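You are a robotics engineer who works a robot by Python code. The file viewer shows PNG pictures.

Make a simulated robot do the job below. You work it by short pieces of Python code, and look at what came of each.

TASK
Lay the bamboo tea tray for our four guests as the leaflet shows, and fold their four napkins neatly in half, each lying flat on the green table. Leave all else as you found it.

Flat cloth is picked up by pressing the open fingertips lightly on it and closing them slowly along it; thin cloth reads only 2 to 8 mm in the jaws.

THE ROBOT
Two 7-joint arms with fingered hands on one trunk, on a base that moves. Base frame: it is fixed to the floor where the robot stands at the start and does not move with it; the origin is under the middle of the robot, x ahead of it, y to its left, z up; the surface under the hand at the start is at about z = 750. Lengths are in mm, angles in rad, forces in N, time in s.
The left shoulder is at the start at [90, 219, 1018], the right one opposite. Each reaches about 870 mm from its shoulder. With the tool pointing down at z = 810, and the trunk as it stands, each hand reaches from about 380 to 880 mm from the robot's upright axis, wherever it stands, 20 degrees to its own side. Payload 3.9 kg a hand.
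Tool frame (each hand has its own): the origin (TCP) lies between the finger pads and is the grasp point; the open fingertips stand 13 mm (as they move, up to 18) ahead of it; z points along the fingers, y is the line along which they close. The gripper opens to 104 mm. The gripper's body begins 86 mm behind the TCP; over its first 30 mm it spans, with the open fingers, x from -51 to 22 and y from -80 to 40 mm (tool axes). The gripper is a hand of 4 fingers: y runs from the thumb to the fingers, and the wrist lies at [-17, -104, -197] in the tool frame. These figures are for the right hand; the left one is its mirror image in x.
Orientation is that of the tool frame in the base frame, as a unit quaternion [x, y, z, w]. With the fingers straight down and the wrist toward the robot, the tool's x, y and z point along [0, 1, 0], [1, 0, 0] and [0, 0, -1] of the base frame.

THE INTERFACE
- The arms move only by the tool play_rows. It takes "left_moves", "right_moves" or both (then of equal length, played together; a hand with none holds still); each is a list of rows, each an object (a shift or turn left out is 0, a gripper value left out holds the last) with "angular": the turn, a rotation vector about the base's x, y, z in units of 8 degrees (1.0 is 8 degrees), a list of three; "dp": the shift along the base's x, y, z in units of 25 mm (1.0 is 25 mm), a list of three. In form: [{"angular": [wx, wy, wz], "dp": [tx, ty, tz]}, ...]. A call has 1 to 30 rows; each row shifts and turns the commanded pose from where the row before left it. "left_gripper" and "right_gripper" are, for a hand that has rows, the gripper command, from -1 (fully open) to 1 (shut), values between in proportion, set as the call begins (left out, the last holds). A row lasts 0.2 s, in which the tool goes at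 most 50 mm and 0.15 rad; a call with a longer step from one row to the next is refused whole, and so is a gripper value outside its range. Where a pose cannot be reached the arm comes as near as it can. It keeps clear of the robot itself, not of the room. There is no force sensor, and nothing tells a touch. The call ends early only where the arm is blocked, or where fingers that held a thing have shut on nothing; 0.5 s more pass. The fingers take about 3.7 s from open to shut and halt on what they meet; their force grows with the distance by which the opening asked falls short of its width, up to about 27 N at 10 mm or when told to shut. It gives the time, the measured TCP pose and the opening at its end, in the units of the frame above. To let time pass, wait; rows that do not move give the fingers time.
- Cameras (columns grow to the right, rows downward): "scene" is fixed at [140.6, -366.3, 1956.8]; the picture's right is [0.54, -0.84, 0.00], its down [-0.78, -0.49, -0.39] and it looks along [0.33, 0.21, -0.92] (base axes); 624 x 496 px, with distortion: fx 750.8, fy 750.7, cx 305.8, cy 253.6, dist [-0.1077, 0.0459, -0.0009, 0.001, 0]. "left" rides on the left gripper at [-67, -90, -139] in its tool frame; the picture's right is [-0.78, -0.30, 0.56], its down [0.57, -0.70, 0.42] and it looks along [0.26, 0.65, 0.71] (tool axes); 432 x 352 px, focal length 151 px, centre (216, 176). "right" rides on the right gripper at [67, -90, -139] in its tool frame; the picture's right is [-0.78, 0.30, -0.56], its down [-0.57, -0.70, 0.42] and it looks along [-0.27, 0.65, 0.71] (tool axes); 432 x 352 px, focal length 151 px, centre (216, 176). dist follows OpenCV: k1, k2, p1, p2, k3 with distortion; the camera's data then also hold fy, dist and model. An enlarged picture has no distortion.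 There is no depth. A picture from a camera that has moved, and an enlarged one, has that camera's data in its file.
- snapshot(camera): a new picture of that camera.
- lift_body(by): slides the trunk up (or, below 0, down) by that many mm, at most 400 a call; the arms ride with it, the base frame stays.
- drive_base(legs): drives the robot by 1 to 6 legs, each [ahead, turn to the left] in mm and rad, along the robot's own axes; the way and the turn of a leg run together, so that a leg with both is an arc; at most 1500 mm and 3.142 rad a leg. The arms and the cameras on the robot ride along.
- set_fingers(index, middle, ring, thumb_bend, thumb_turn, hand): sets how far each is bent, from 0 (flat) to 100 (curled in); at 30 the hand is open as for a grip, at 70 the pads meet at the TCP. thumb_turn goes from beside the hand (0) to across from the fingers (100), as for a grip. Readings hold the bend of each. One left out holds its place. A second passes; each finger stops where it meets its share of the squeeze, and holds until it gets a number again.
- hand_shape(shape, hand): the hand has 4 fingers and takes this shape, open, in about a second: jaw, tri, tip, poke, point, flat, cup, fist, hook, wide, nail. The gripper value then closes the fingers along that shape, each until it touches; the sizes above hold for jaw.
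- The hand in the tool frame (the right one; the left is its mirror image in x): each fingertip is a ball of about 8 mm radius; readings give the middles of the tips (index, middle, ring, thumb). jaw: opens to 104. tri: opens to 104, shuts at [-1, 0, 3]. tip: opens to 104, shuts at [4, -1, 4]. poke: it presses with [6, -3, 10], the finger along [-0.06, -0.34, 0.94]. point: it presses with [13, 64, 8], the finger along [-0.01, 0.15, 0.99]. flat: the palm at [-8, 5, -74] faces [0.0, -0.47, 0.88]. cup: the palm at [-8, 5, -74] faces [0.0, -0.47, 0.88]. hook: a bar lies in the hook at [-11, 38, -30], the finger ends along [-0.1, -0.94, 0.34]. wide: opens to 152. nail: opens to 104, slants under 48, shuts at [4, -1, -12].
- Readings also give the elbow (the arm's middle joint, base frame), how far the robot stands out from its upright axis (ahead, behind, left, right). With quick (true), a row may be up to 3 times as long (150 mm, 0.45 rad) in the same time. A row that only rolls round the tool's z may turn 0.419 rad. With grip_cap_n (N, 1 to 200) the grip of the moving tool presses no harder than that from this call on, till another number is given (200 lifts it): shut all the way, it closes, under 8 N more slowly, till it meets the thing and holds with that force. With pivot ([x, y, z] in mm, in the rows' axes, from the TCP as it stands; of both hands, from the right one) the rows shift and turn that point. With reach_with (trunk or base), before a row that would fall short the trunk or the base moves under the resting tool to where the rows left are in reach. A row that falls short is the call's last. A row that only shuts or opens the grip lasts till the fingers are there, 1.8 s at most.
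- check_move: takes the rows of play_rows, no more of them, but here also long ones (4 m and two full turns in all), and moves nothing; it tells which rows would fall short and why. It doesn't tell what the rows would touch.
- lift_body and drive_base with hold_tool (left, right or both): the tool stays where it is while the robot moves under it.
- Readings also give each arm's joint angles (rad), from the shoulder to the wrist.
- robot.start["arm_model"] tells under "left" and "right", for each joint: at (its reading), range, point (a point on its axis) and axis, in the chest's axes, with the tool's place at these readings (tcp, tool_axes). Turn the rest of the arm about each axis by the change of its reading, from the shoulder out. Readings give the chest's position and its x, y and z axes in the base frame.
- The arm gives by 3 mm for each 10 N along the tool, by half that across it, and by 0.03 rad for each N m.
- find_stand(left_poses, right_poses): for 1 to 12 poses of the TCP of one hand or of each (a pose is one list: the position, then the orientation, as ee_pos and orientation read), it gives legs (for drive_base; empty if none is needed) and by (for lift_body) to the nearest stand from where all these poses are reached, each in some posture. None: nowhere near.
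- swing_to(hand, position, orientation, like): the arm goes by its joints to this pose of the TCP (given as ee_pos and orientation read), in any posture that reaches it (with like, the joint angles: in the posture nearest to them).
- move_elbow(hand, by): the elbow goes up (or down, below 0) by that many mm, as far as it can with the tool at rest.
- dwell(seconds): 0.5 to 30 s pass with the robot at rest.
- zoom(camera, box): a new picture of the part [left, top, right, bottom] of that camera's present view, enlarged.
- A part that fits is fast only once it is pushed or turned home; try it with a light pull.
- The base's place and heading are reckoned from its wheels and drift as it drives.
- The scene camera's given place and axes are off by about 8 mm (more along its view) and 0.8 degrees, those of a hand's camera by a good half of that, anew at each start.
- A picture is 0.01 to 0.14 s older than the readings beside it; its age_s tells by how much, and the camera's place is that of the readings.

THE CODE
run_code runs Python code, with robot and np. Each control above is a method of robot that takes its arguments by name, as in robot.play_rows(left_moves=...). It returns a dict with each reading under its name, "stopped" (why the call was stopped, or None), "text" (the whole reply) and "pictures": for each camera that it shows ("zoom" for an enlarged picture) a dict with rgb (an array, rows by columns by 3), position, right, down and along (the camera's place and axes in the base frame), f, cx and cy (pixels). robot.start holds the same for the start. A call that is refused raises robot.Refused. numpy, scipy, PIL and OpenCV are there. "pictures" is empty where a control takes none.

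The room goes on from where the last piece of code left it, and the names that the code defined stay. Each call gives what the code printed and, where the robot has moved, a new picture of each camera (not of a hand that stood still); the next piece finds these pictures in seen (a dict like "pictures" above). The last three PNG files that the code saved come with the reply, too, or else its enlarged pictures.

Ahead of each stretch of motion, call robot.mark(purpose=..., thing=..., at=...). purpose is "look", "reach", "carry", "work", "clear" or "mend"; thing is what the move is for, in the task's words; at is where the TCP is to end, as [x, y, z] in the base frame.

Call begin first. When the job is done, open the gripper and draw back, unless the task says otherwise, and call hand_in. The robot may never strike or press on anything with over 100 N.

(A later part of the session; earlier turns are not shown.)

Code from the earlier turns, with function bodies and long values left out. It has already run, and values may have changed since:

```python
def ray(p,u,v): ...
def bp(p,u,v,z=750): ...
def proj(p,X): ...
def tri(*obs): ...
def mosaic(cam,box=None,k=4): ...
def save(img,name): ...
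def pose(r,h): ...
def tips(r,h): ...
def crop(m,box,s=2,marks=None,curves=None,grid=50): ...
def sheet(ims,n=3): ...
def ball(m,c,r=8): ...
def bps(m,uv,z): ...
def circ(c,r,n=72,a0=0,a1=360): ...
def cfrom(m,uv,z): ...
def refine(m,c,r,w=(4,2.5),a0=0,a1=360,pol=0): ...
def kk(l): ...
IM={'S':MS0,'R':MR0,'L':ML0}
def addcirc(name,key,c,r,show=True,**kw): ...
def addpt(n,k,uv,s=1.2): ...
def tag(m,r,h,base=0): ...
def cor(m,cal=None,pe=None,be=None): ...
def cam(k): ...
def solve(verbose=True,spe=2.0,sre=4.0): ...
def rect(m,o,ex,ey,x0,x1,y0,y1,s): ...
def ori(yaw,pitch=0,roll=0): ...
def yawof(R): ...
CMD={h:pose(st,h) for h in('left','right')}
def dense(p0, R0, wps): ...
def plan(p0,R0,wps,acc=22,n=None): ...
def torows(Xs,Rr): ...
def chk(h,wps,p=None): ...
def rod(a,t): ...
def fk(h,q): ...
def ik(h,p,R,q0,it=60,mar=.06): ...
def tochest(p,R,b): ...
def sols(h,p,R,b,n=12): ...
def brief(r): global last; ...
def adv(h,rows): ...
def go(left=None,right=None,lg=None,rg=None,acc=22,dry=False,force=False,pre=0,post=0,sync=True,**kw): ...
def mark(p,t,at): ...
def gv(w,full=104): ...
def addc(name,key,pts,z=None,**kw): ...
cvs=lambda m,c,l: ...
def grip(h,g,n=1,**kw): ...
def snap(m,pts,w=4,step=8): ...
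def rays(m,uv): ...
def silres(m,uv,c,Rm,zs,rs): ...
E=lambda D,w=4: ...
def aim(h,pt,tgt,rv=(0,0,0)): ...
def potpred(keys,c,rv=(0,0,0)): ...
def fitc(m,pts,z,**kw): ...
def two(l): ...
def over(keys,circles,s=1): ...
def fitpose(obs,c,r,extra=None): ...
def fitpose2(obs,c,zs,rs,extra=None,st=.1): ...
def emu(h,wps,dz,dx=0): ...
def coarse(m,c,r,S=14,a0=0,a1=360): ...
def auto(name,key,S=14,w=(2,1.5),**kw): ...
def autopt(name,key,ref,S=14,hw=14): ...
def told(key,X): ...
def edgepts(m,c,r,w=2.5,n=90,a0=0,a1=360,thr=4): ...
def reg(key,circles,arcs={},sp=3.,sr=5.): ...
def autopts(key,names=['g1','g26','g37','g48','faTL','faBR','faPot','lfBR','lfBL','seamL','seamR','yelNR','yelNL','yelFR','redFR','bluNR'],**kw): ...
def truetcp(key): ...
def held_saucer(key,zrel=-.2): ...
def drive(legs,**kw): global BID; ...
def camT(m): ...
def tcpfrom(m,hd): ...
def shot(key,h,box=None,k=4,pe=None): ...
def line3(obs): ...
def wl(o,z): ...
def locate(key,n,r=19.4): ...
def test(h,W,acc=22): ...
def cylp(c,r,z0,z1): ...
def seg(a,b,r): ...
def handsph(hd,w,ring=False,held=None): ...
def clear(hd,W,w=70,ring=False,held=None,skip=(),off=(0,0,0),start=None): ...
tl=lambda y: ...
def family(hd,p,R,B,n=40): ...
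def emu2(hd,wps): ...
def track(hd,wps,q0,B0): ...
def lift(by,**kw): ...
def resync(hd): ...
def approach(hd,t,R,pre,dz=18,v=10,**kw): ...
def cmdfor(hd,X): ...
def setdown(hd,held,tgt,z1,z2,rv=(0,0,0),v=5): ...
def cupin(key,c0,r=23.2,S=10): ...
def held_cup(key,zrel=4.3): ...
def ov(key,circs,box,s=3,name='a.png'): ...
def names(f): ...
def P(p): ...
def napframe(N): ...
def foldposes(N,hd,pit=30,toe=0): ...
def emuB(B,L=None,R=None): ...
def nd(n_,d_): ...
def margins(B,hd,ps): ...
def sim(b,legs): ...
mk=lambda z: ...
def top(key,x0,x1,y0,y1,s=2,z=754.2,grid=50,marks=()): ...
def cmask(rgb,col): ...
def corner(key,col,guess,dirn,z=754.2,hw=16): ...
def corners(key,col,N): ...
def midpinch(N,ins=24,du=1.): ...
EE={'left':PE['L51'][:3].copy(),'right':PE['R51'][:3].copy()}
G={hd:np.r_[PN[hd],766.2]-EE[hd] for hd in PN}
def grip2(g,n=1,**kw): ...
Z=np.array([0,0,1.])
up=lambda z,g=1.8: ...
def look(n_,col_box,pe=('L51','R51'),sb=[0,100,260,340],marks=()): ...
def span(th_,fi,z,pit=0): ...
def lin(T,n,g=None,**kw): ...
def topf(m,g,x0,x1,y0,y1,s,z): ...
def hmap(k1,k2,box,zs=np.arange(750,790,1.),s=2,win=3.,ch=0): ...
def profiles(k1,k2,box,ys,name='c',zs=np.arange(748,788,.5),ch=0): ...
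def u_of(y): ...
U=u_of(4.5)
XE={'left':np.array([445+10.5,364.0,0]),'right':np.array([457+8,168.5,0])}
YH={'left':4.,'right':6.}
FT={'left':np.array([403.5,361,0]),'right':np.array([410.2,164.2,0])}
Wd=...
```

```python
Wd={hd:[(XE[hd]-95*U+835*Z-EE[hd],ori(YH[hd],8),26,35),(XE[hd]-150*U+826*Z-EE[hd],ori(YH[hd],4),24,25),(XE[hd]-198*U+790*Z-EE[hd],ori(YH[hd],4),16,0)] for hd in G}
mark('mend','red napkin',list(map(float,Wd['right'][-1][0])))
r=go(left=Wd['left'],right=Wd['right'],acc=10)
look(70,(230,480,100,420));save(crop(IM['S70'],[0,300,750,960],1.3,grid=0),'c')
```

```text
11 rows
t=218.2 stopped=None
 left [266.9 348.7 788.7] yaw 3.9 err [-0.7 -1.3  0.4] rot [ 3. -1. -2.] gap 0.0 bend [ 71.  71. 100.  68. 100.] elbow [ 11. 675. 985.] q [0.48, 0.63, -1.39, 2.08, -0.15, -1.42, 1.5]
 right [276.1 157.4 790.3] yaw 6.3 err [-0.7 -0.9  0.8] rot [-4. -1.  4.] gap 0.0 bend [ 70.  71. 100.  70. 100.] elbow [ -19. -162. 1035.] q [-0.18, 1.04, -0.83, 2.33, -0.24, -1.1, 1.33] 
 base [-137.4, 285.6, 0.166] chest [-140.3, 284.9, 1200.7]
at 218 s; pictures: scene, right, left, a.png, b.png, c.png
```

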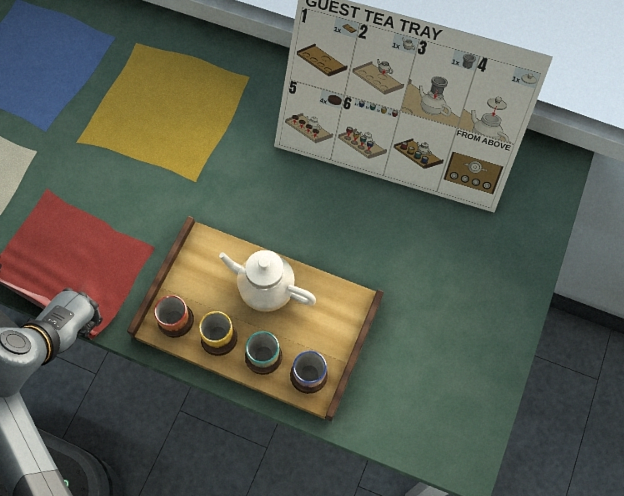

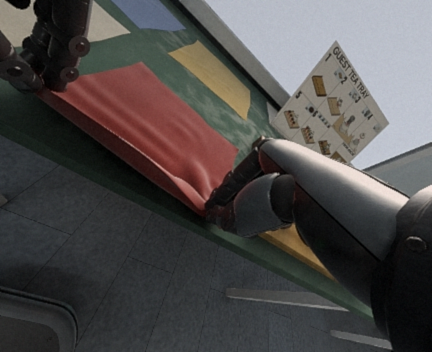

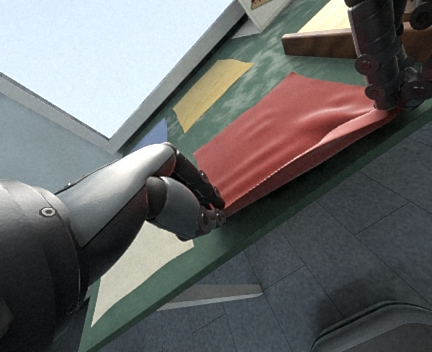

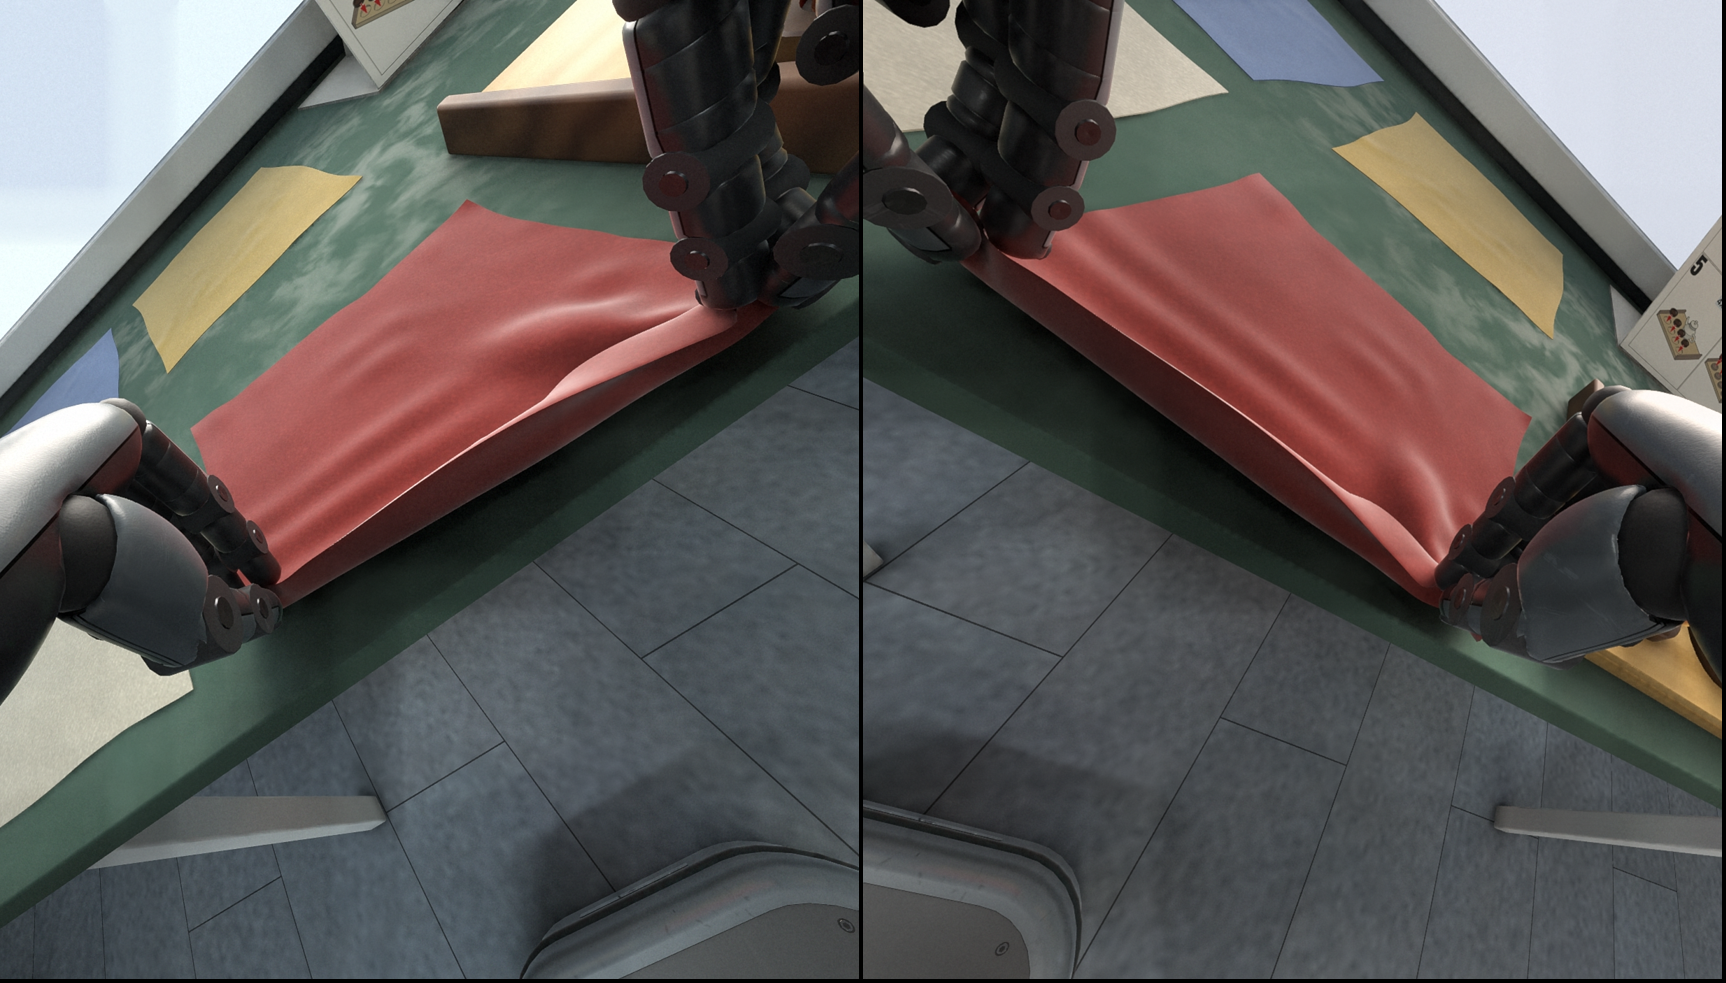

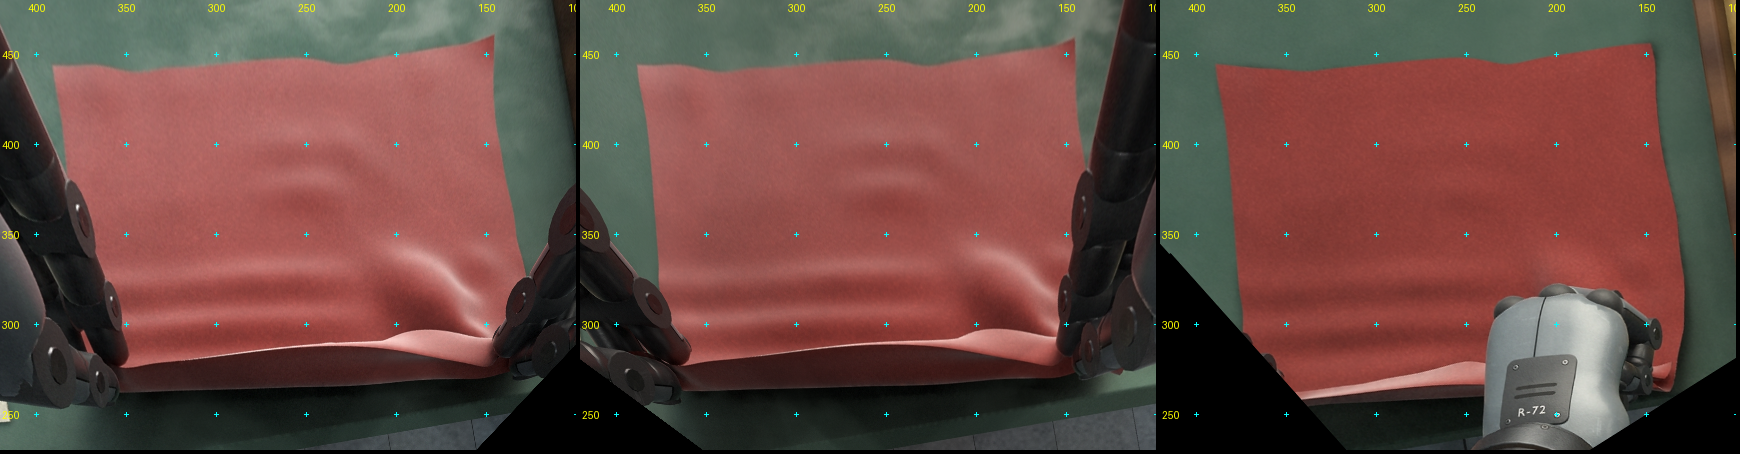

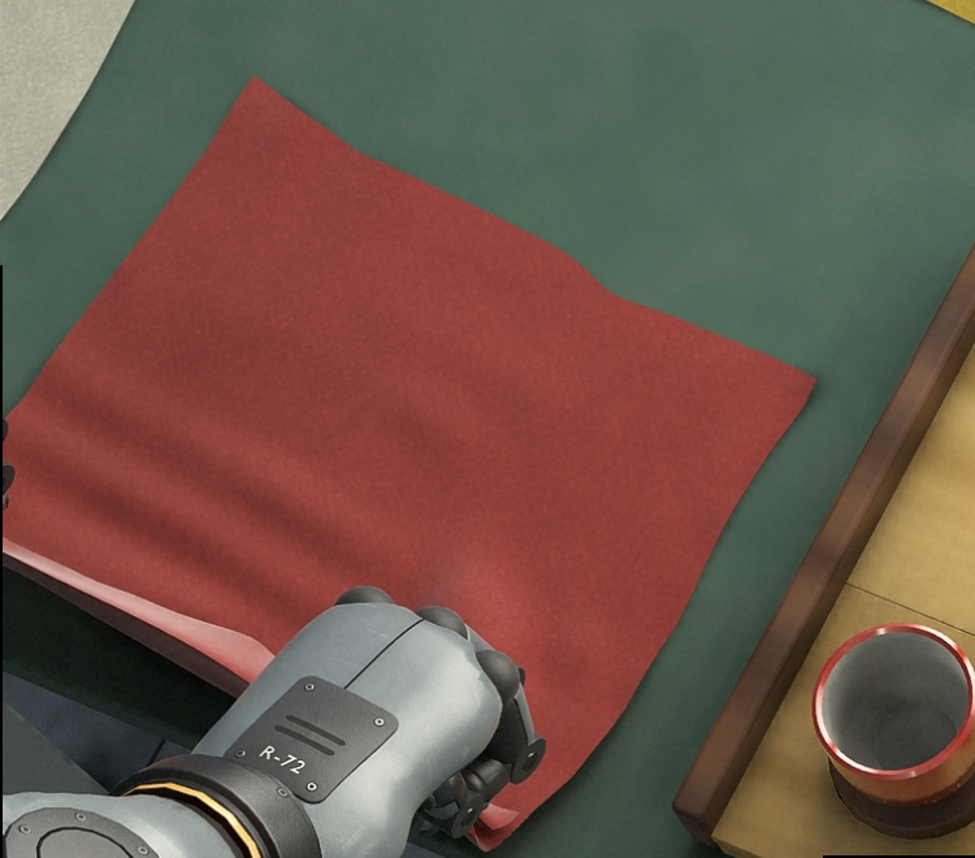

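```python
r=robot.dwell(seconds=30);brief(r)
shot('L71','left',pe='L51');shot('R71','right',pe='R51')
g_=lambda k:np.clip(crop(IM[k],[750,250,1550,900] if k[0]=='L' else [150,250,950,900],1.1,grid=0)*1.3,0,255).astype(np.uint8)
save(sheet([g_('L70'),g_('L71'),g_('R70'),g_('R71')],2),'a')
```

```text
t=248.2 stopped=None
 left [267.2 348.6 788.7] yaw 3.9 err [-0.4 -1.4  0.4] rot [ 3. -1. -2.] gap 0.0 bend [ 71.  71. 100.  68. 100.] elbow [ 11. 675. 985.] q [0.48, 0.63, -1.39, 2.08, -0.15, -1.42, 1.49]
 right [276.4 157.3 790. ] yaw 6.3 err [-0.4 -1.   0.5] rot [-4. -1.  4.] gap 0.0 bend [ 70.  71. 100.  70. 100.] elbow [ -19. -162. 1035.] q [-0.18, 1.04, -0.83, 2.33, -0.24, -1.1, 1.33] 
 base [-137.4, 285.6, 0.166] chest [-140.2, 284.9, 1200.7]
at 248 s; pictures: scene, a.png
```

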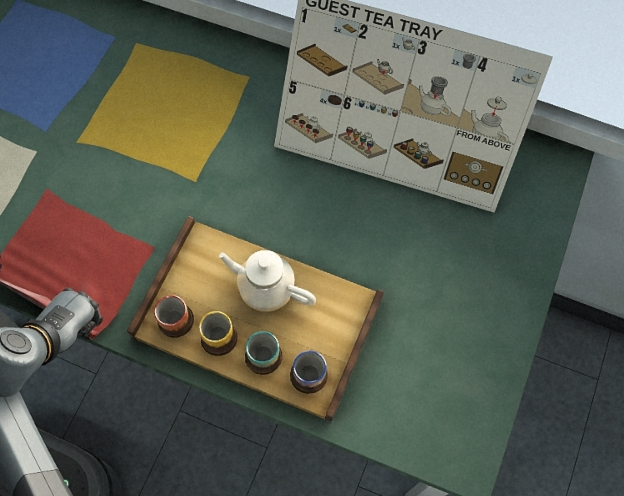

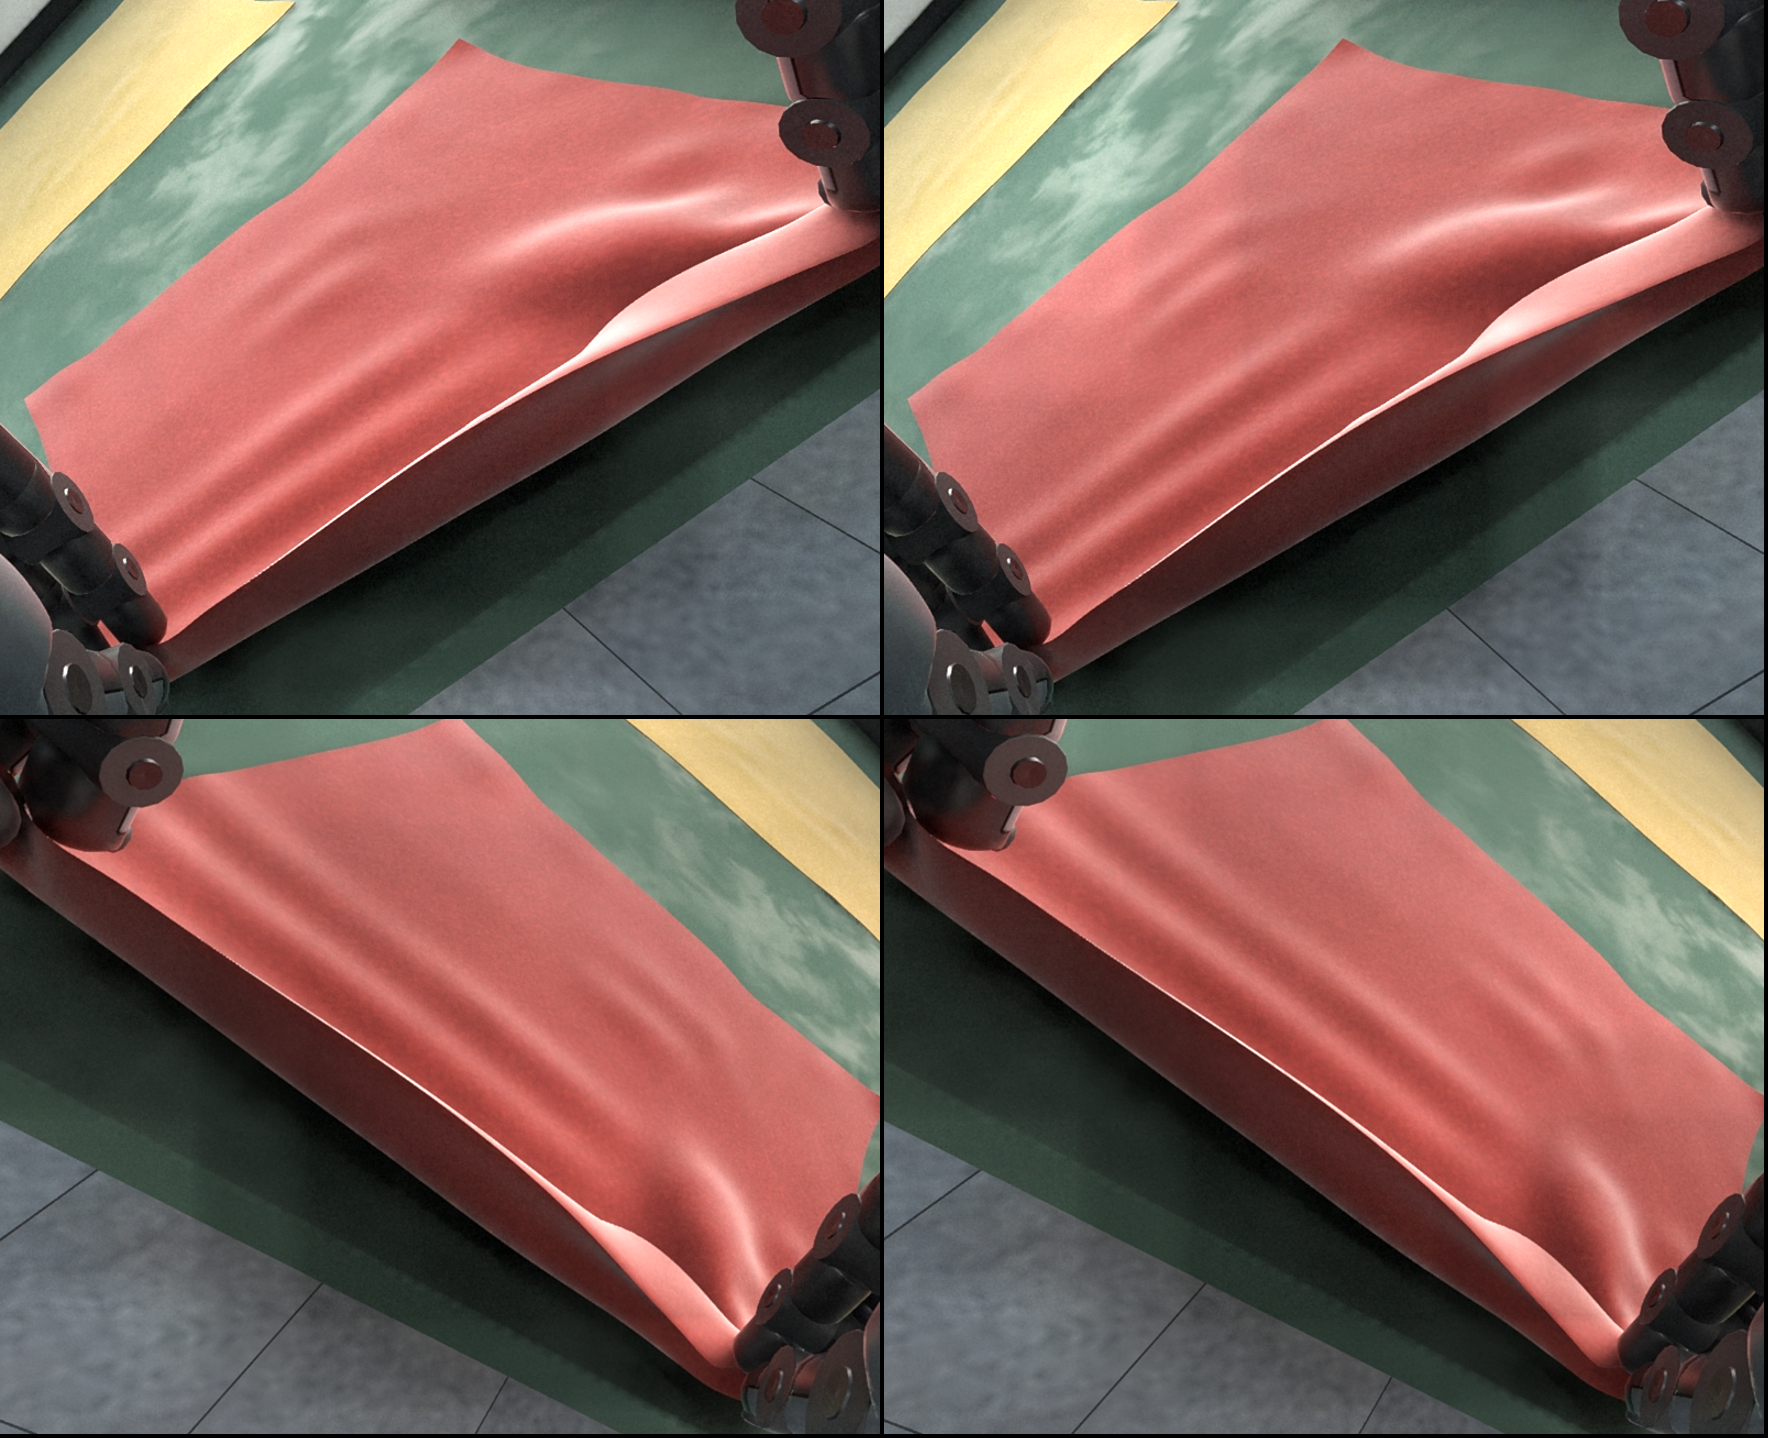

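```python
Wd={hd:[(XE[hd]-170*U+799*Z-EE[hd],ori(YH[hd],6),14,15),(FT[hd]-60*U+794*Z-EE[hd],ori(YH[hd],12),14,25),(FT[hd]-8*U+779*Z-EE[hd],ori(YH[hd],18),10,0)] for hd in G}
mark('work','red napkin',list(map(float,Wd['right'][-1][0])))
r=go(left=Wd['left'],right=Wd['right'],acc=8)
look(72,(280,480,100,420));save(crop(IM['S72'],[0,300,750,900],1.6,grid=0),'c')
```

```text
13 rows
t=251.4 stopped=None
 left [404.1 360.4 777.7] yaw 4.1 err [-0.9 -1.5  0.4] rot [-1. -3.  2.] gap 0.0 bend [ 71.  72. 100.  68. 100.] elbow [ 54. 649. 994.] q [0.61, 0.53, -1.35, 1.66, -0.29, -1.12, 1.6]
 right [411.6 167.8 778.1] yaw 5.9 err [ 0.2 -1.1 -0.4] rot [ 2. -0. -1.] gap 0.0 bend [ 70.  71.  99.  70. 100.] elbow [  27. -119.  996.] q [0.02, 0.85, -0.79, 1.93, -0.39, -0.86, 1.39] 
 base [-137.4, 285.6, 0.166] chest [-140.4, 284.9, 1201.5]
at 251 s; pictures: scene, right, left, a.png, b.png, c.png
```

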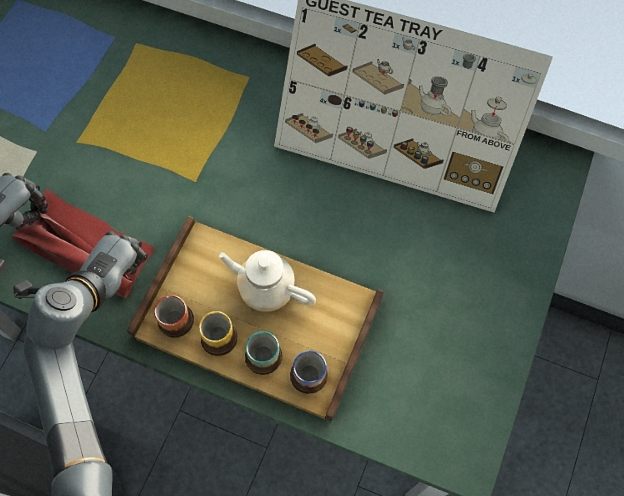

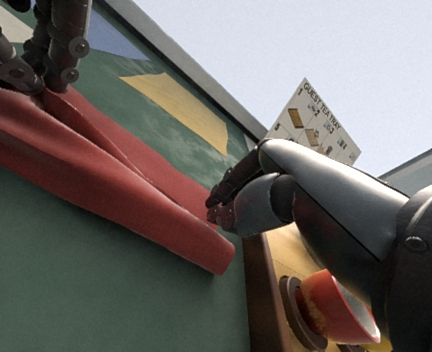

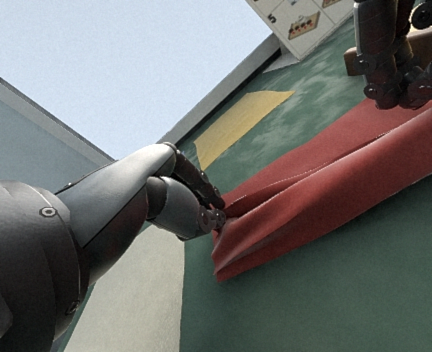

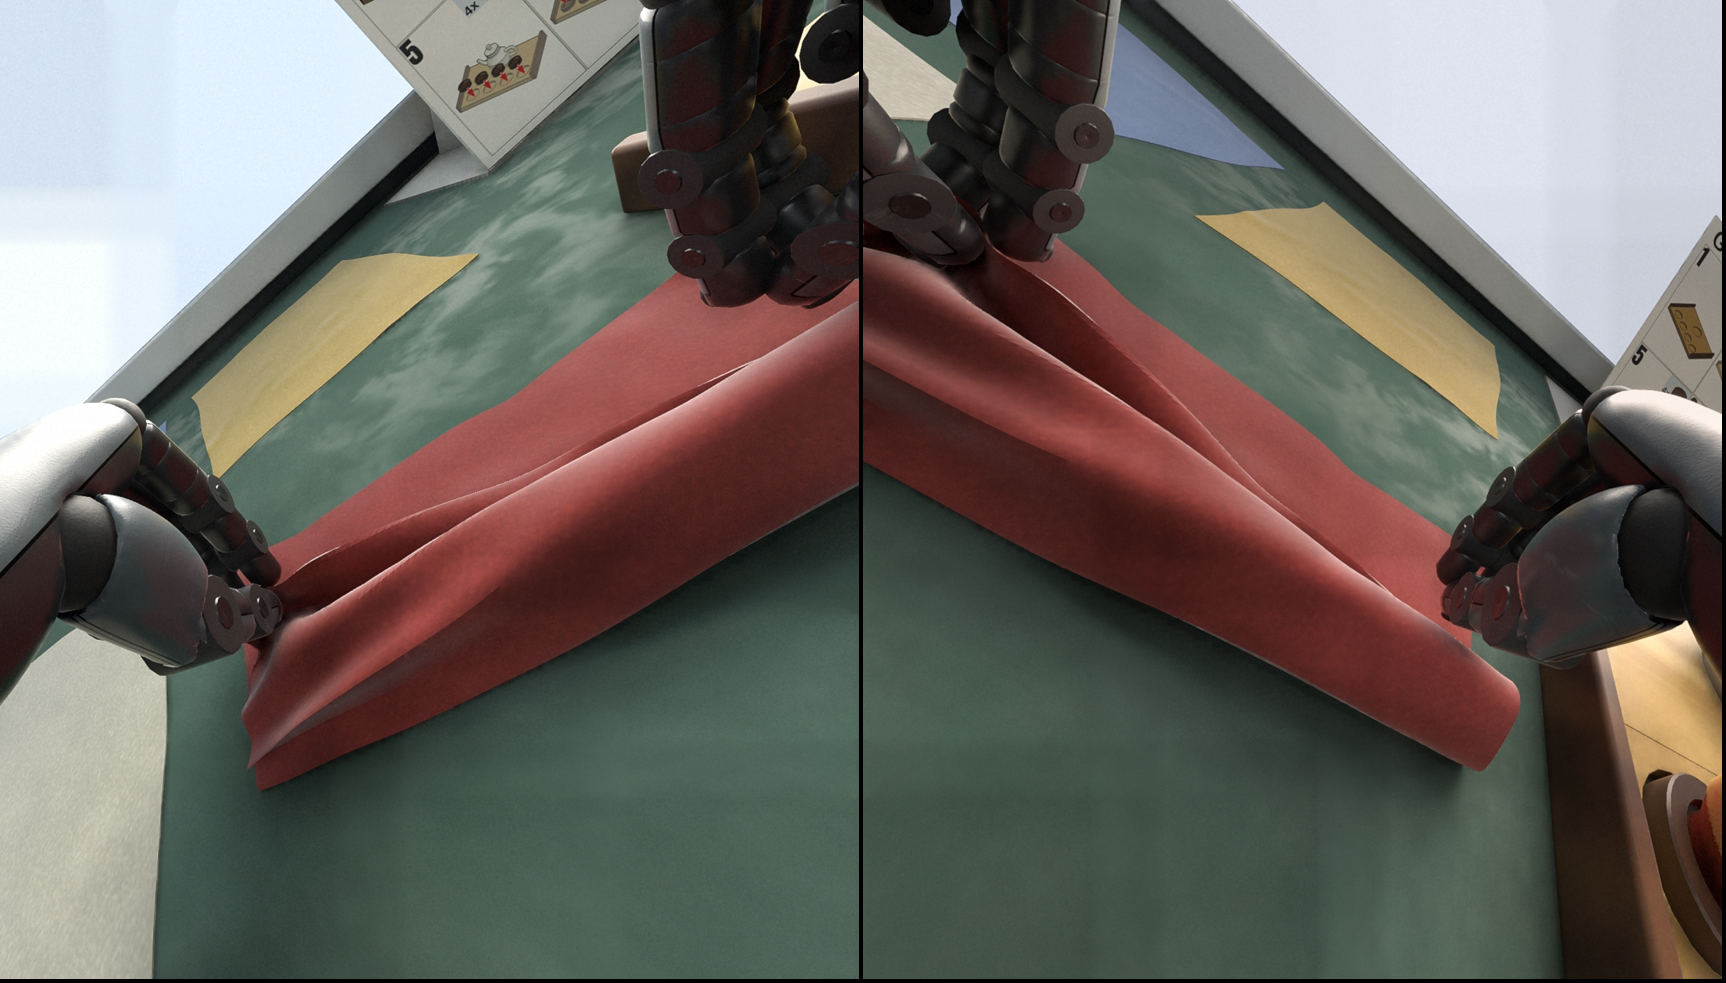

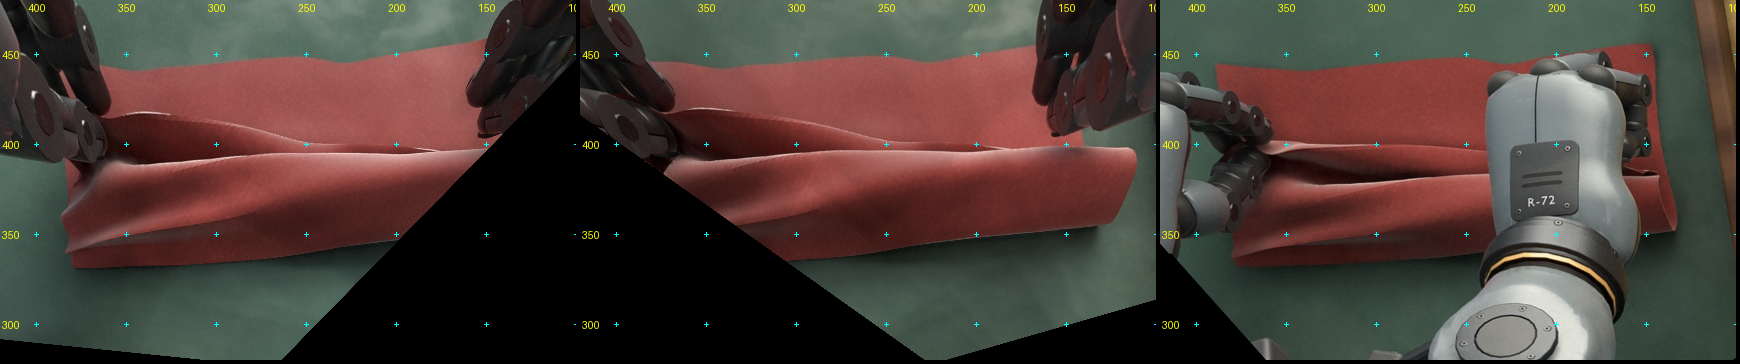

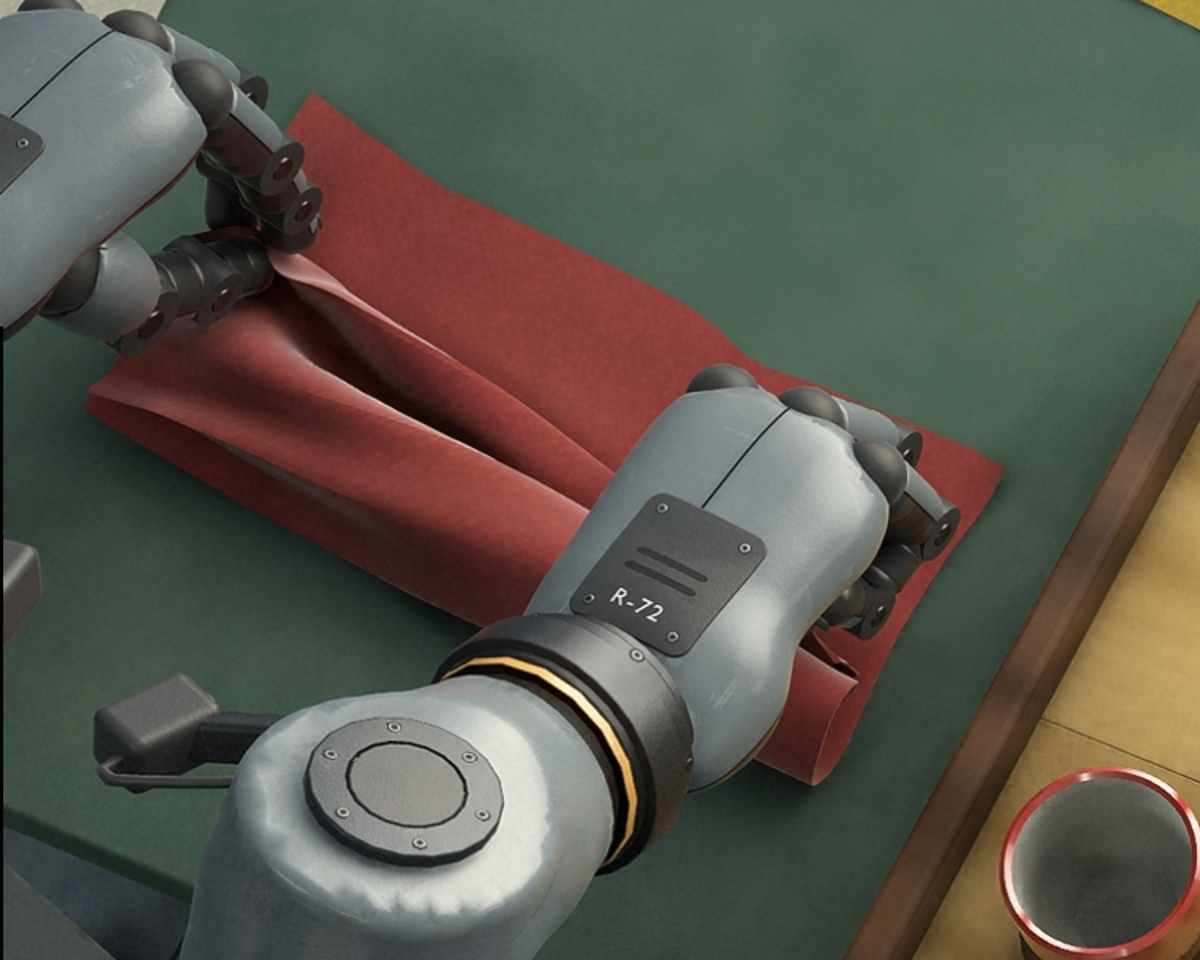

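```python
pl,pr=CMD['left'][0].copy(),CMD['right'][0].copy()
mark('mend','red napkin',list(map(float,pl-28*U+8*Z)))
r=go(left=[(pl-28*U+8*Z,None,14,0)],right=[(pr+10*U+30*Z,ori(7,6),16,0)],rg=gv(48))
r=grip('left',gv(30))
A={'right':span((404,167),(468,174),765.2,-1.2),'left':span((393,360),(457,363),764.4,-1.2)}
pl=CMD['left'][0].copy()
r=go(left=[(pl+22*Z+4*U,ori(3.5,10),20,12),(A['left'][0]-EE['left']+42*Z,A['left'][1],28,0)],right=[(A['right'][0]-EE['right']+42*Z,A['right'][1],20,0)],lg=gv(48))
look(73,(280,500,100,420))
```

```text
5 rows
t=252.8 stopped=None
 left [375.8 358.4 785.4] yaw 4.2 err [-1.3 -1.3  0.1] rot [-0. -1.  3.] gap 0.0 bend [ 71.  72. 100.  68. 100.] elbow [ 40. 658. 990.] q [0.57, 0.56, -1.36, 1.77, -0.33, -1.19, 1.59]
 right [421.7 168.2 808. ] yaw 6.8 err [ 0.3 -1.5 -0.5] rot [-2.  1. -3.] gap 47.5 bend [ 52.  52.  95.  51. 100.] elbow [  76. -127. 1024.] q [0.2, 0.95, -0.8, 2.03, 0.09, -1.05, 1.19] 
 base [-137.4, 285.6, 0.166] chest [-140.1, 284.8, 1201.0]
t=253.8 stopped=None
 left [375.8 358.2 785.6] yaw 4.1 err [-1.3 -1.5  0.3] rot [-1. -3.  2.] gap 29.8 bend [ 58.  58.  95.  59. 100.] elbow [ 40. 658. 990.] q [0.57, 0.56, -1.36, 1.77, -0.33, -1.18, 1.59]
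 right [421.8 168.2 808.1] yaw 6.8 err [ 0.4 -1.5 -0.4] rot [-1. -0. -3.] gap 47.5 bend [ 52.  52.  95.  51. 100.] elbow [  76. -127. 1024.] q [0.2, 0.95, -0.8, 2.03, 0.09, -1.05, 1.19] 
 base [-137.4, 285.6, 0.166] chest [-140.2, 284.8, 1201.0]
left tips [[-8.8, 22.7, 4.2], [11.6, 23.5, 3.6], [29.6, -6.6, -54.5], [0.4, -24.0, 3.4]]
6 rows
t=255.4 stopped=None
 left [433.3 361.1 805.1] yaw 2.9 err [-1.1 -2.   0.4] rot [-1.  3.  4.] gap 47.0 bend [ 52.  52.  95.  52. 100.] elbow [ 100.  633. 1024.] q [0.78, 0.48, -1.2, 1.62, 0.31, -1.22, 1.24]
 right [444.9 174.5 807.4] yaw 6.3 err [-0.3 -1.3  0.7] rot [-2.  4.  1.] gap 47.5 bend [ 52.  52.  95.  51. 100.] elbow [ 111. -109. 1027.] q [0.35, 0.9, -0.81, 1.93, 0.32, -1.13, 1.08] 
 base [-137.4, 285.6, 0.166] chest [-140.3, 284.7, 1200.9]
at 255 s; pictures: scene, right, left, a.png, b.png
```

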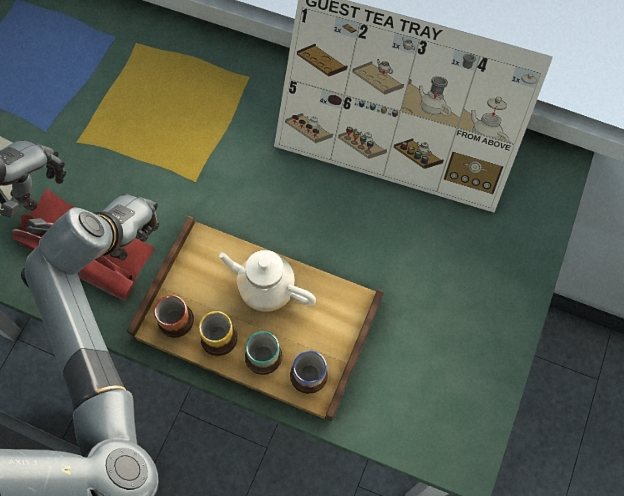

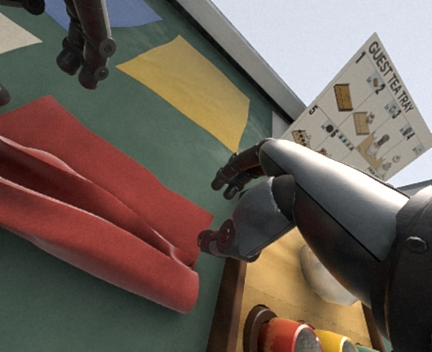

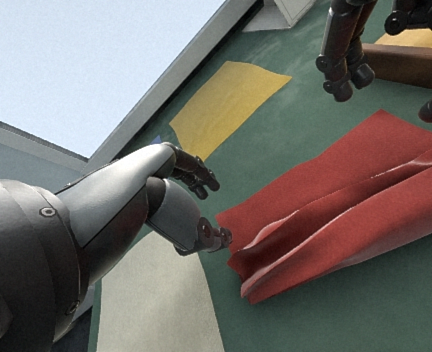

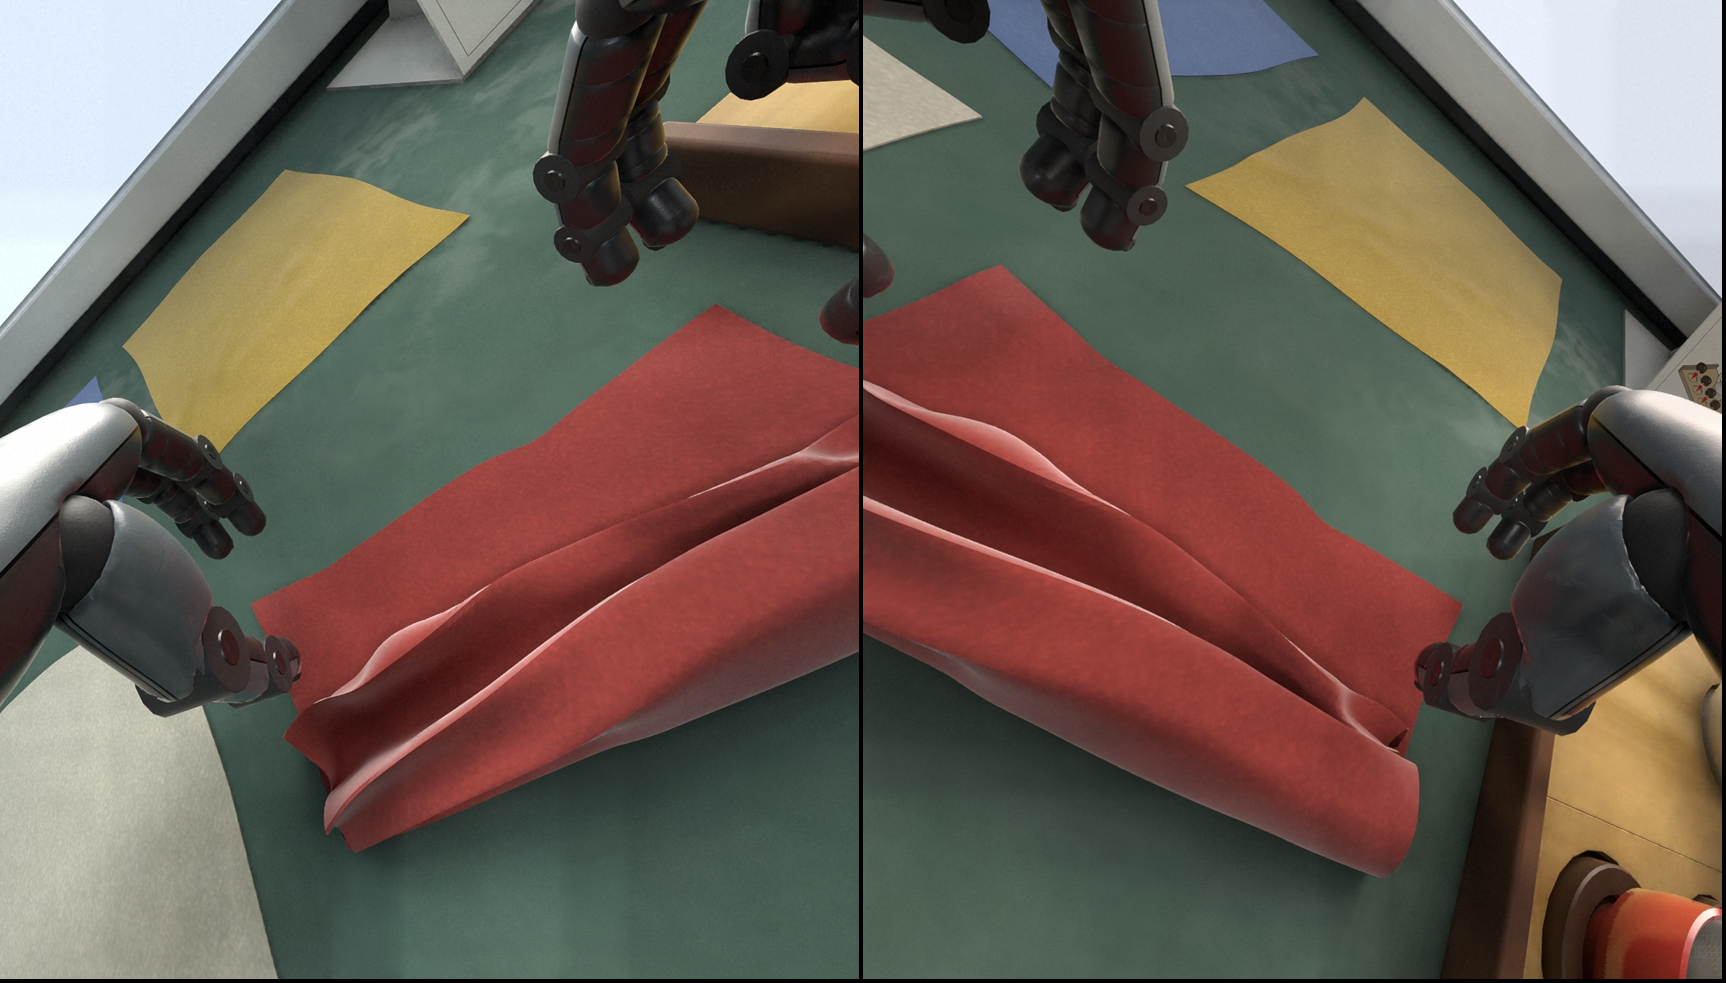

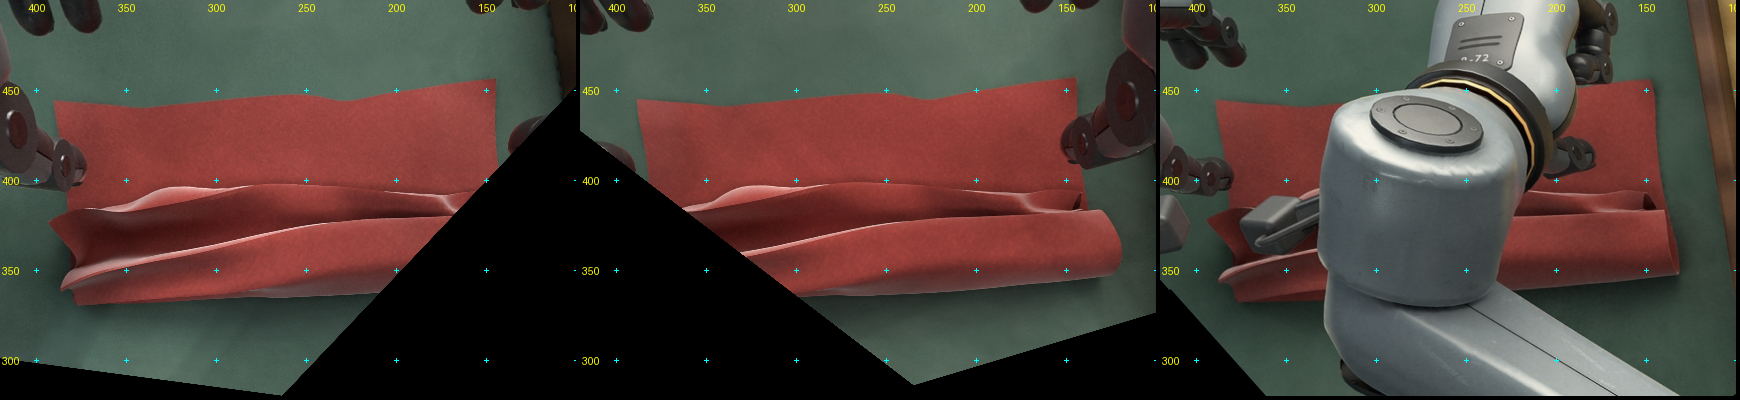

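```python
A={'right':span((397.5,167),(447,171.5),765.2,-1.2),'left':span((386.5,361),(436.5,363.5),764.2,-1.2)}
print({k:v[2] for k,v in A.items()})
Wa={hd:[(A[hd][0]-EE[hd]+16*Z+5*U,A[hd][1],14,8),(A[hd][0]-EE[hd]+5*Z,A[hd][1],8,2),(A[hd][0]-EE[hd],A[hd][1],4,0)] for hd in A}
mark('mend','red napkin',list(map(float,Wa['right'][-1][0])))
r=go(left=Wa['left'],right=Wa['right'],lg=gv(34),rg=gv(34))
for hd in G: print(hd,r[hd+'_fingertips'])
def tipsview(name='a',g=1.6):
    zs=[P(robot.zoom(camera='right',box=[0,20,130,126])),P(robot.zoom(camera='left',box=[302,30,432,136])),P(robot.zoom(camera='left',box=[170,160,290,258])),P(robot.zoom(camera='right',box=[142,160,262,258]))]
    save(sheet([up(z,g) for z in zs],2),name)
tipsview()
```

```text
{'right': np.float64(33.704124577342675), 'left': np.float64(34.06246098625196)}
5 rows
t=256.8 stopped=None
 left [419.7 361.8 764.4] yaw 2.9 err [-1.2 -2.   1.9] rot [ 1. -1.  1.] gap 34.6 bend [ 58.  58.  95.  57. 100.] elbow [  89.  631. 1012.] q [0.73, 0.46, -1.25, 1.57, 0.23, -1.15, 1.29]
 right [431.5 173.7 767.4] yaw 5.2 err [ 0.  -0.9  2.7] rot [-0. -3. -0.] gap 34.3 bend [ 57.  57.  95.  57. 100.] elbow [  96. -103. 1012.] q [0.29, 0.86, -0.84, 1.87, 0.21, -1.07, 1.13] 
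 base [-137.4, 285.6, 0.166] chest [-141.2, 285.0, 1201.2]
right [[8.8, 25.0, 4.4], [-10.6, 25.8, 3.7], [-29.6, -6.3, -53.8], [-0.3, -26.6, 3.1]]
left [[-9.5, 24.3, 4.0], [10.3, 23.8, 5.1], [29.6, -6.6, -54.5], [-0.5, -24.6, 2.0]]
at 257 s; pictures: scene, right, left, a.png
```

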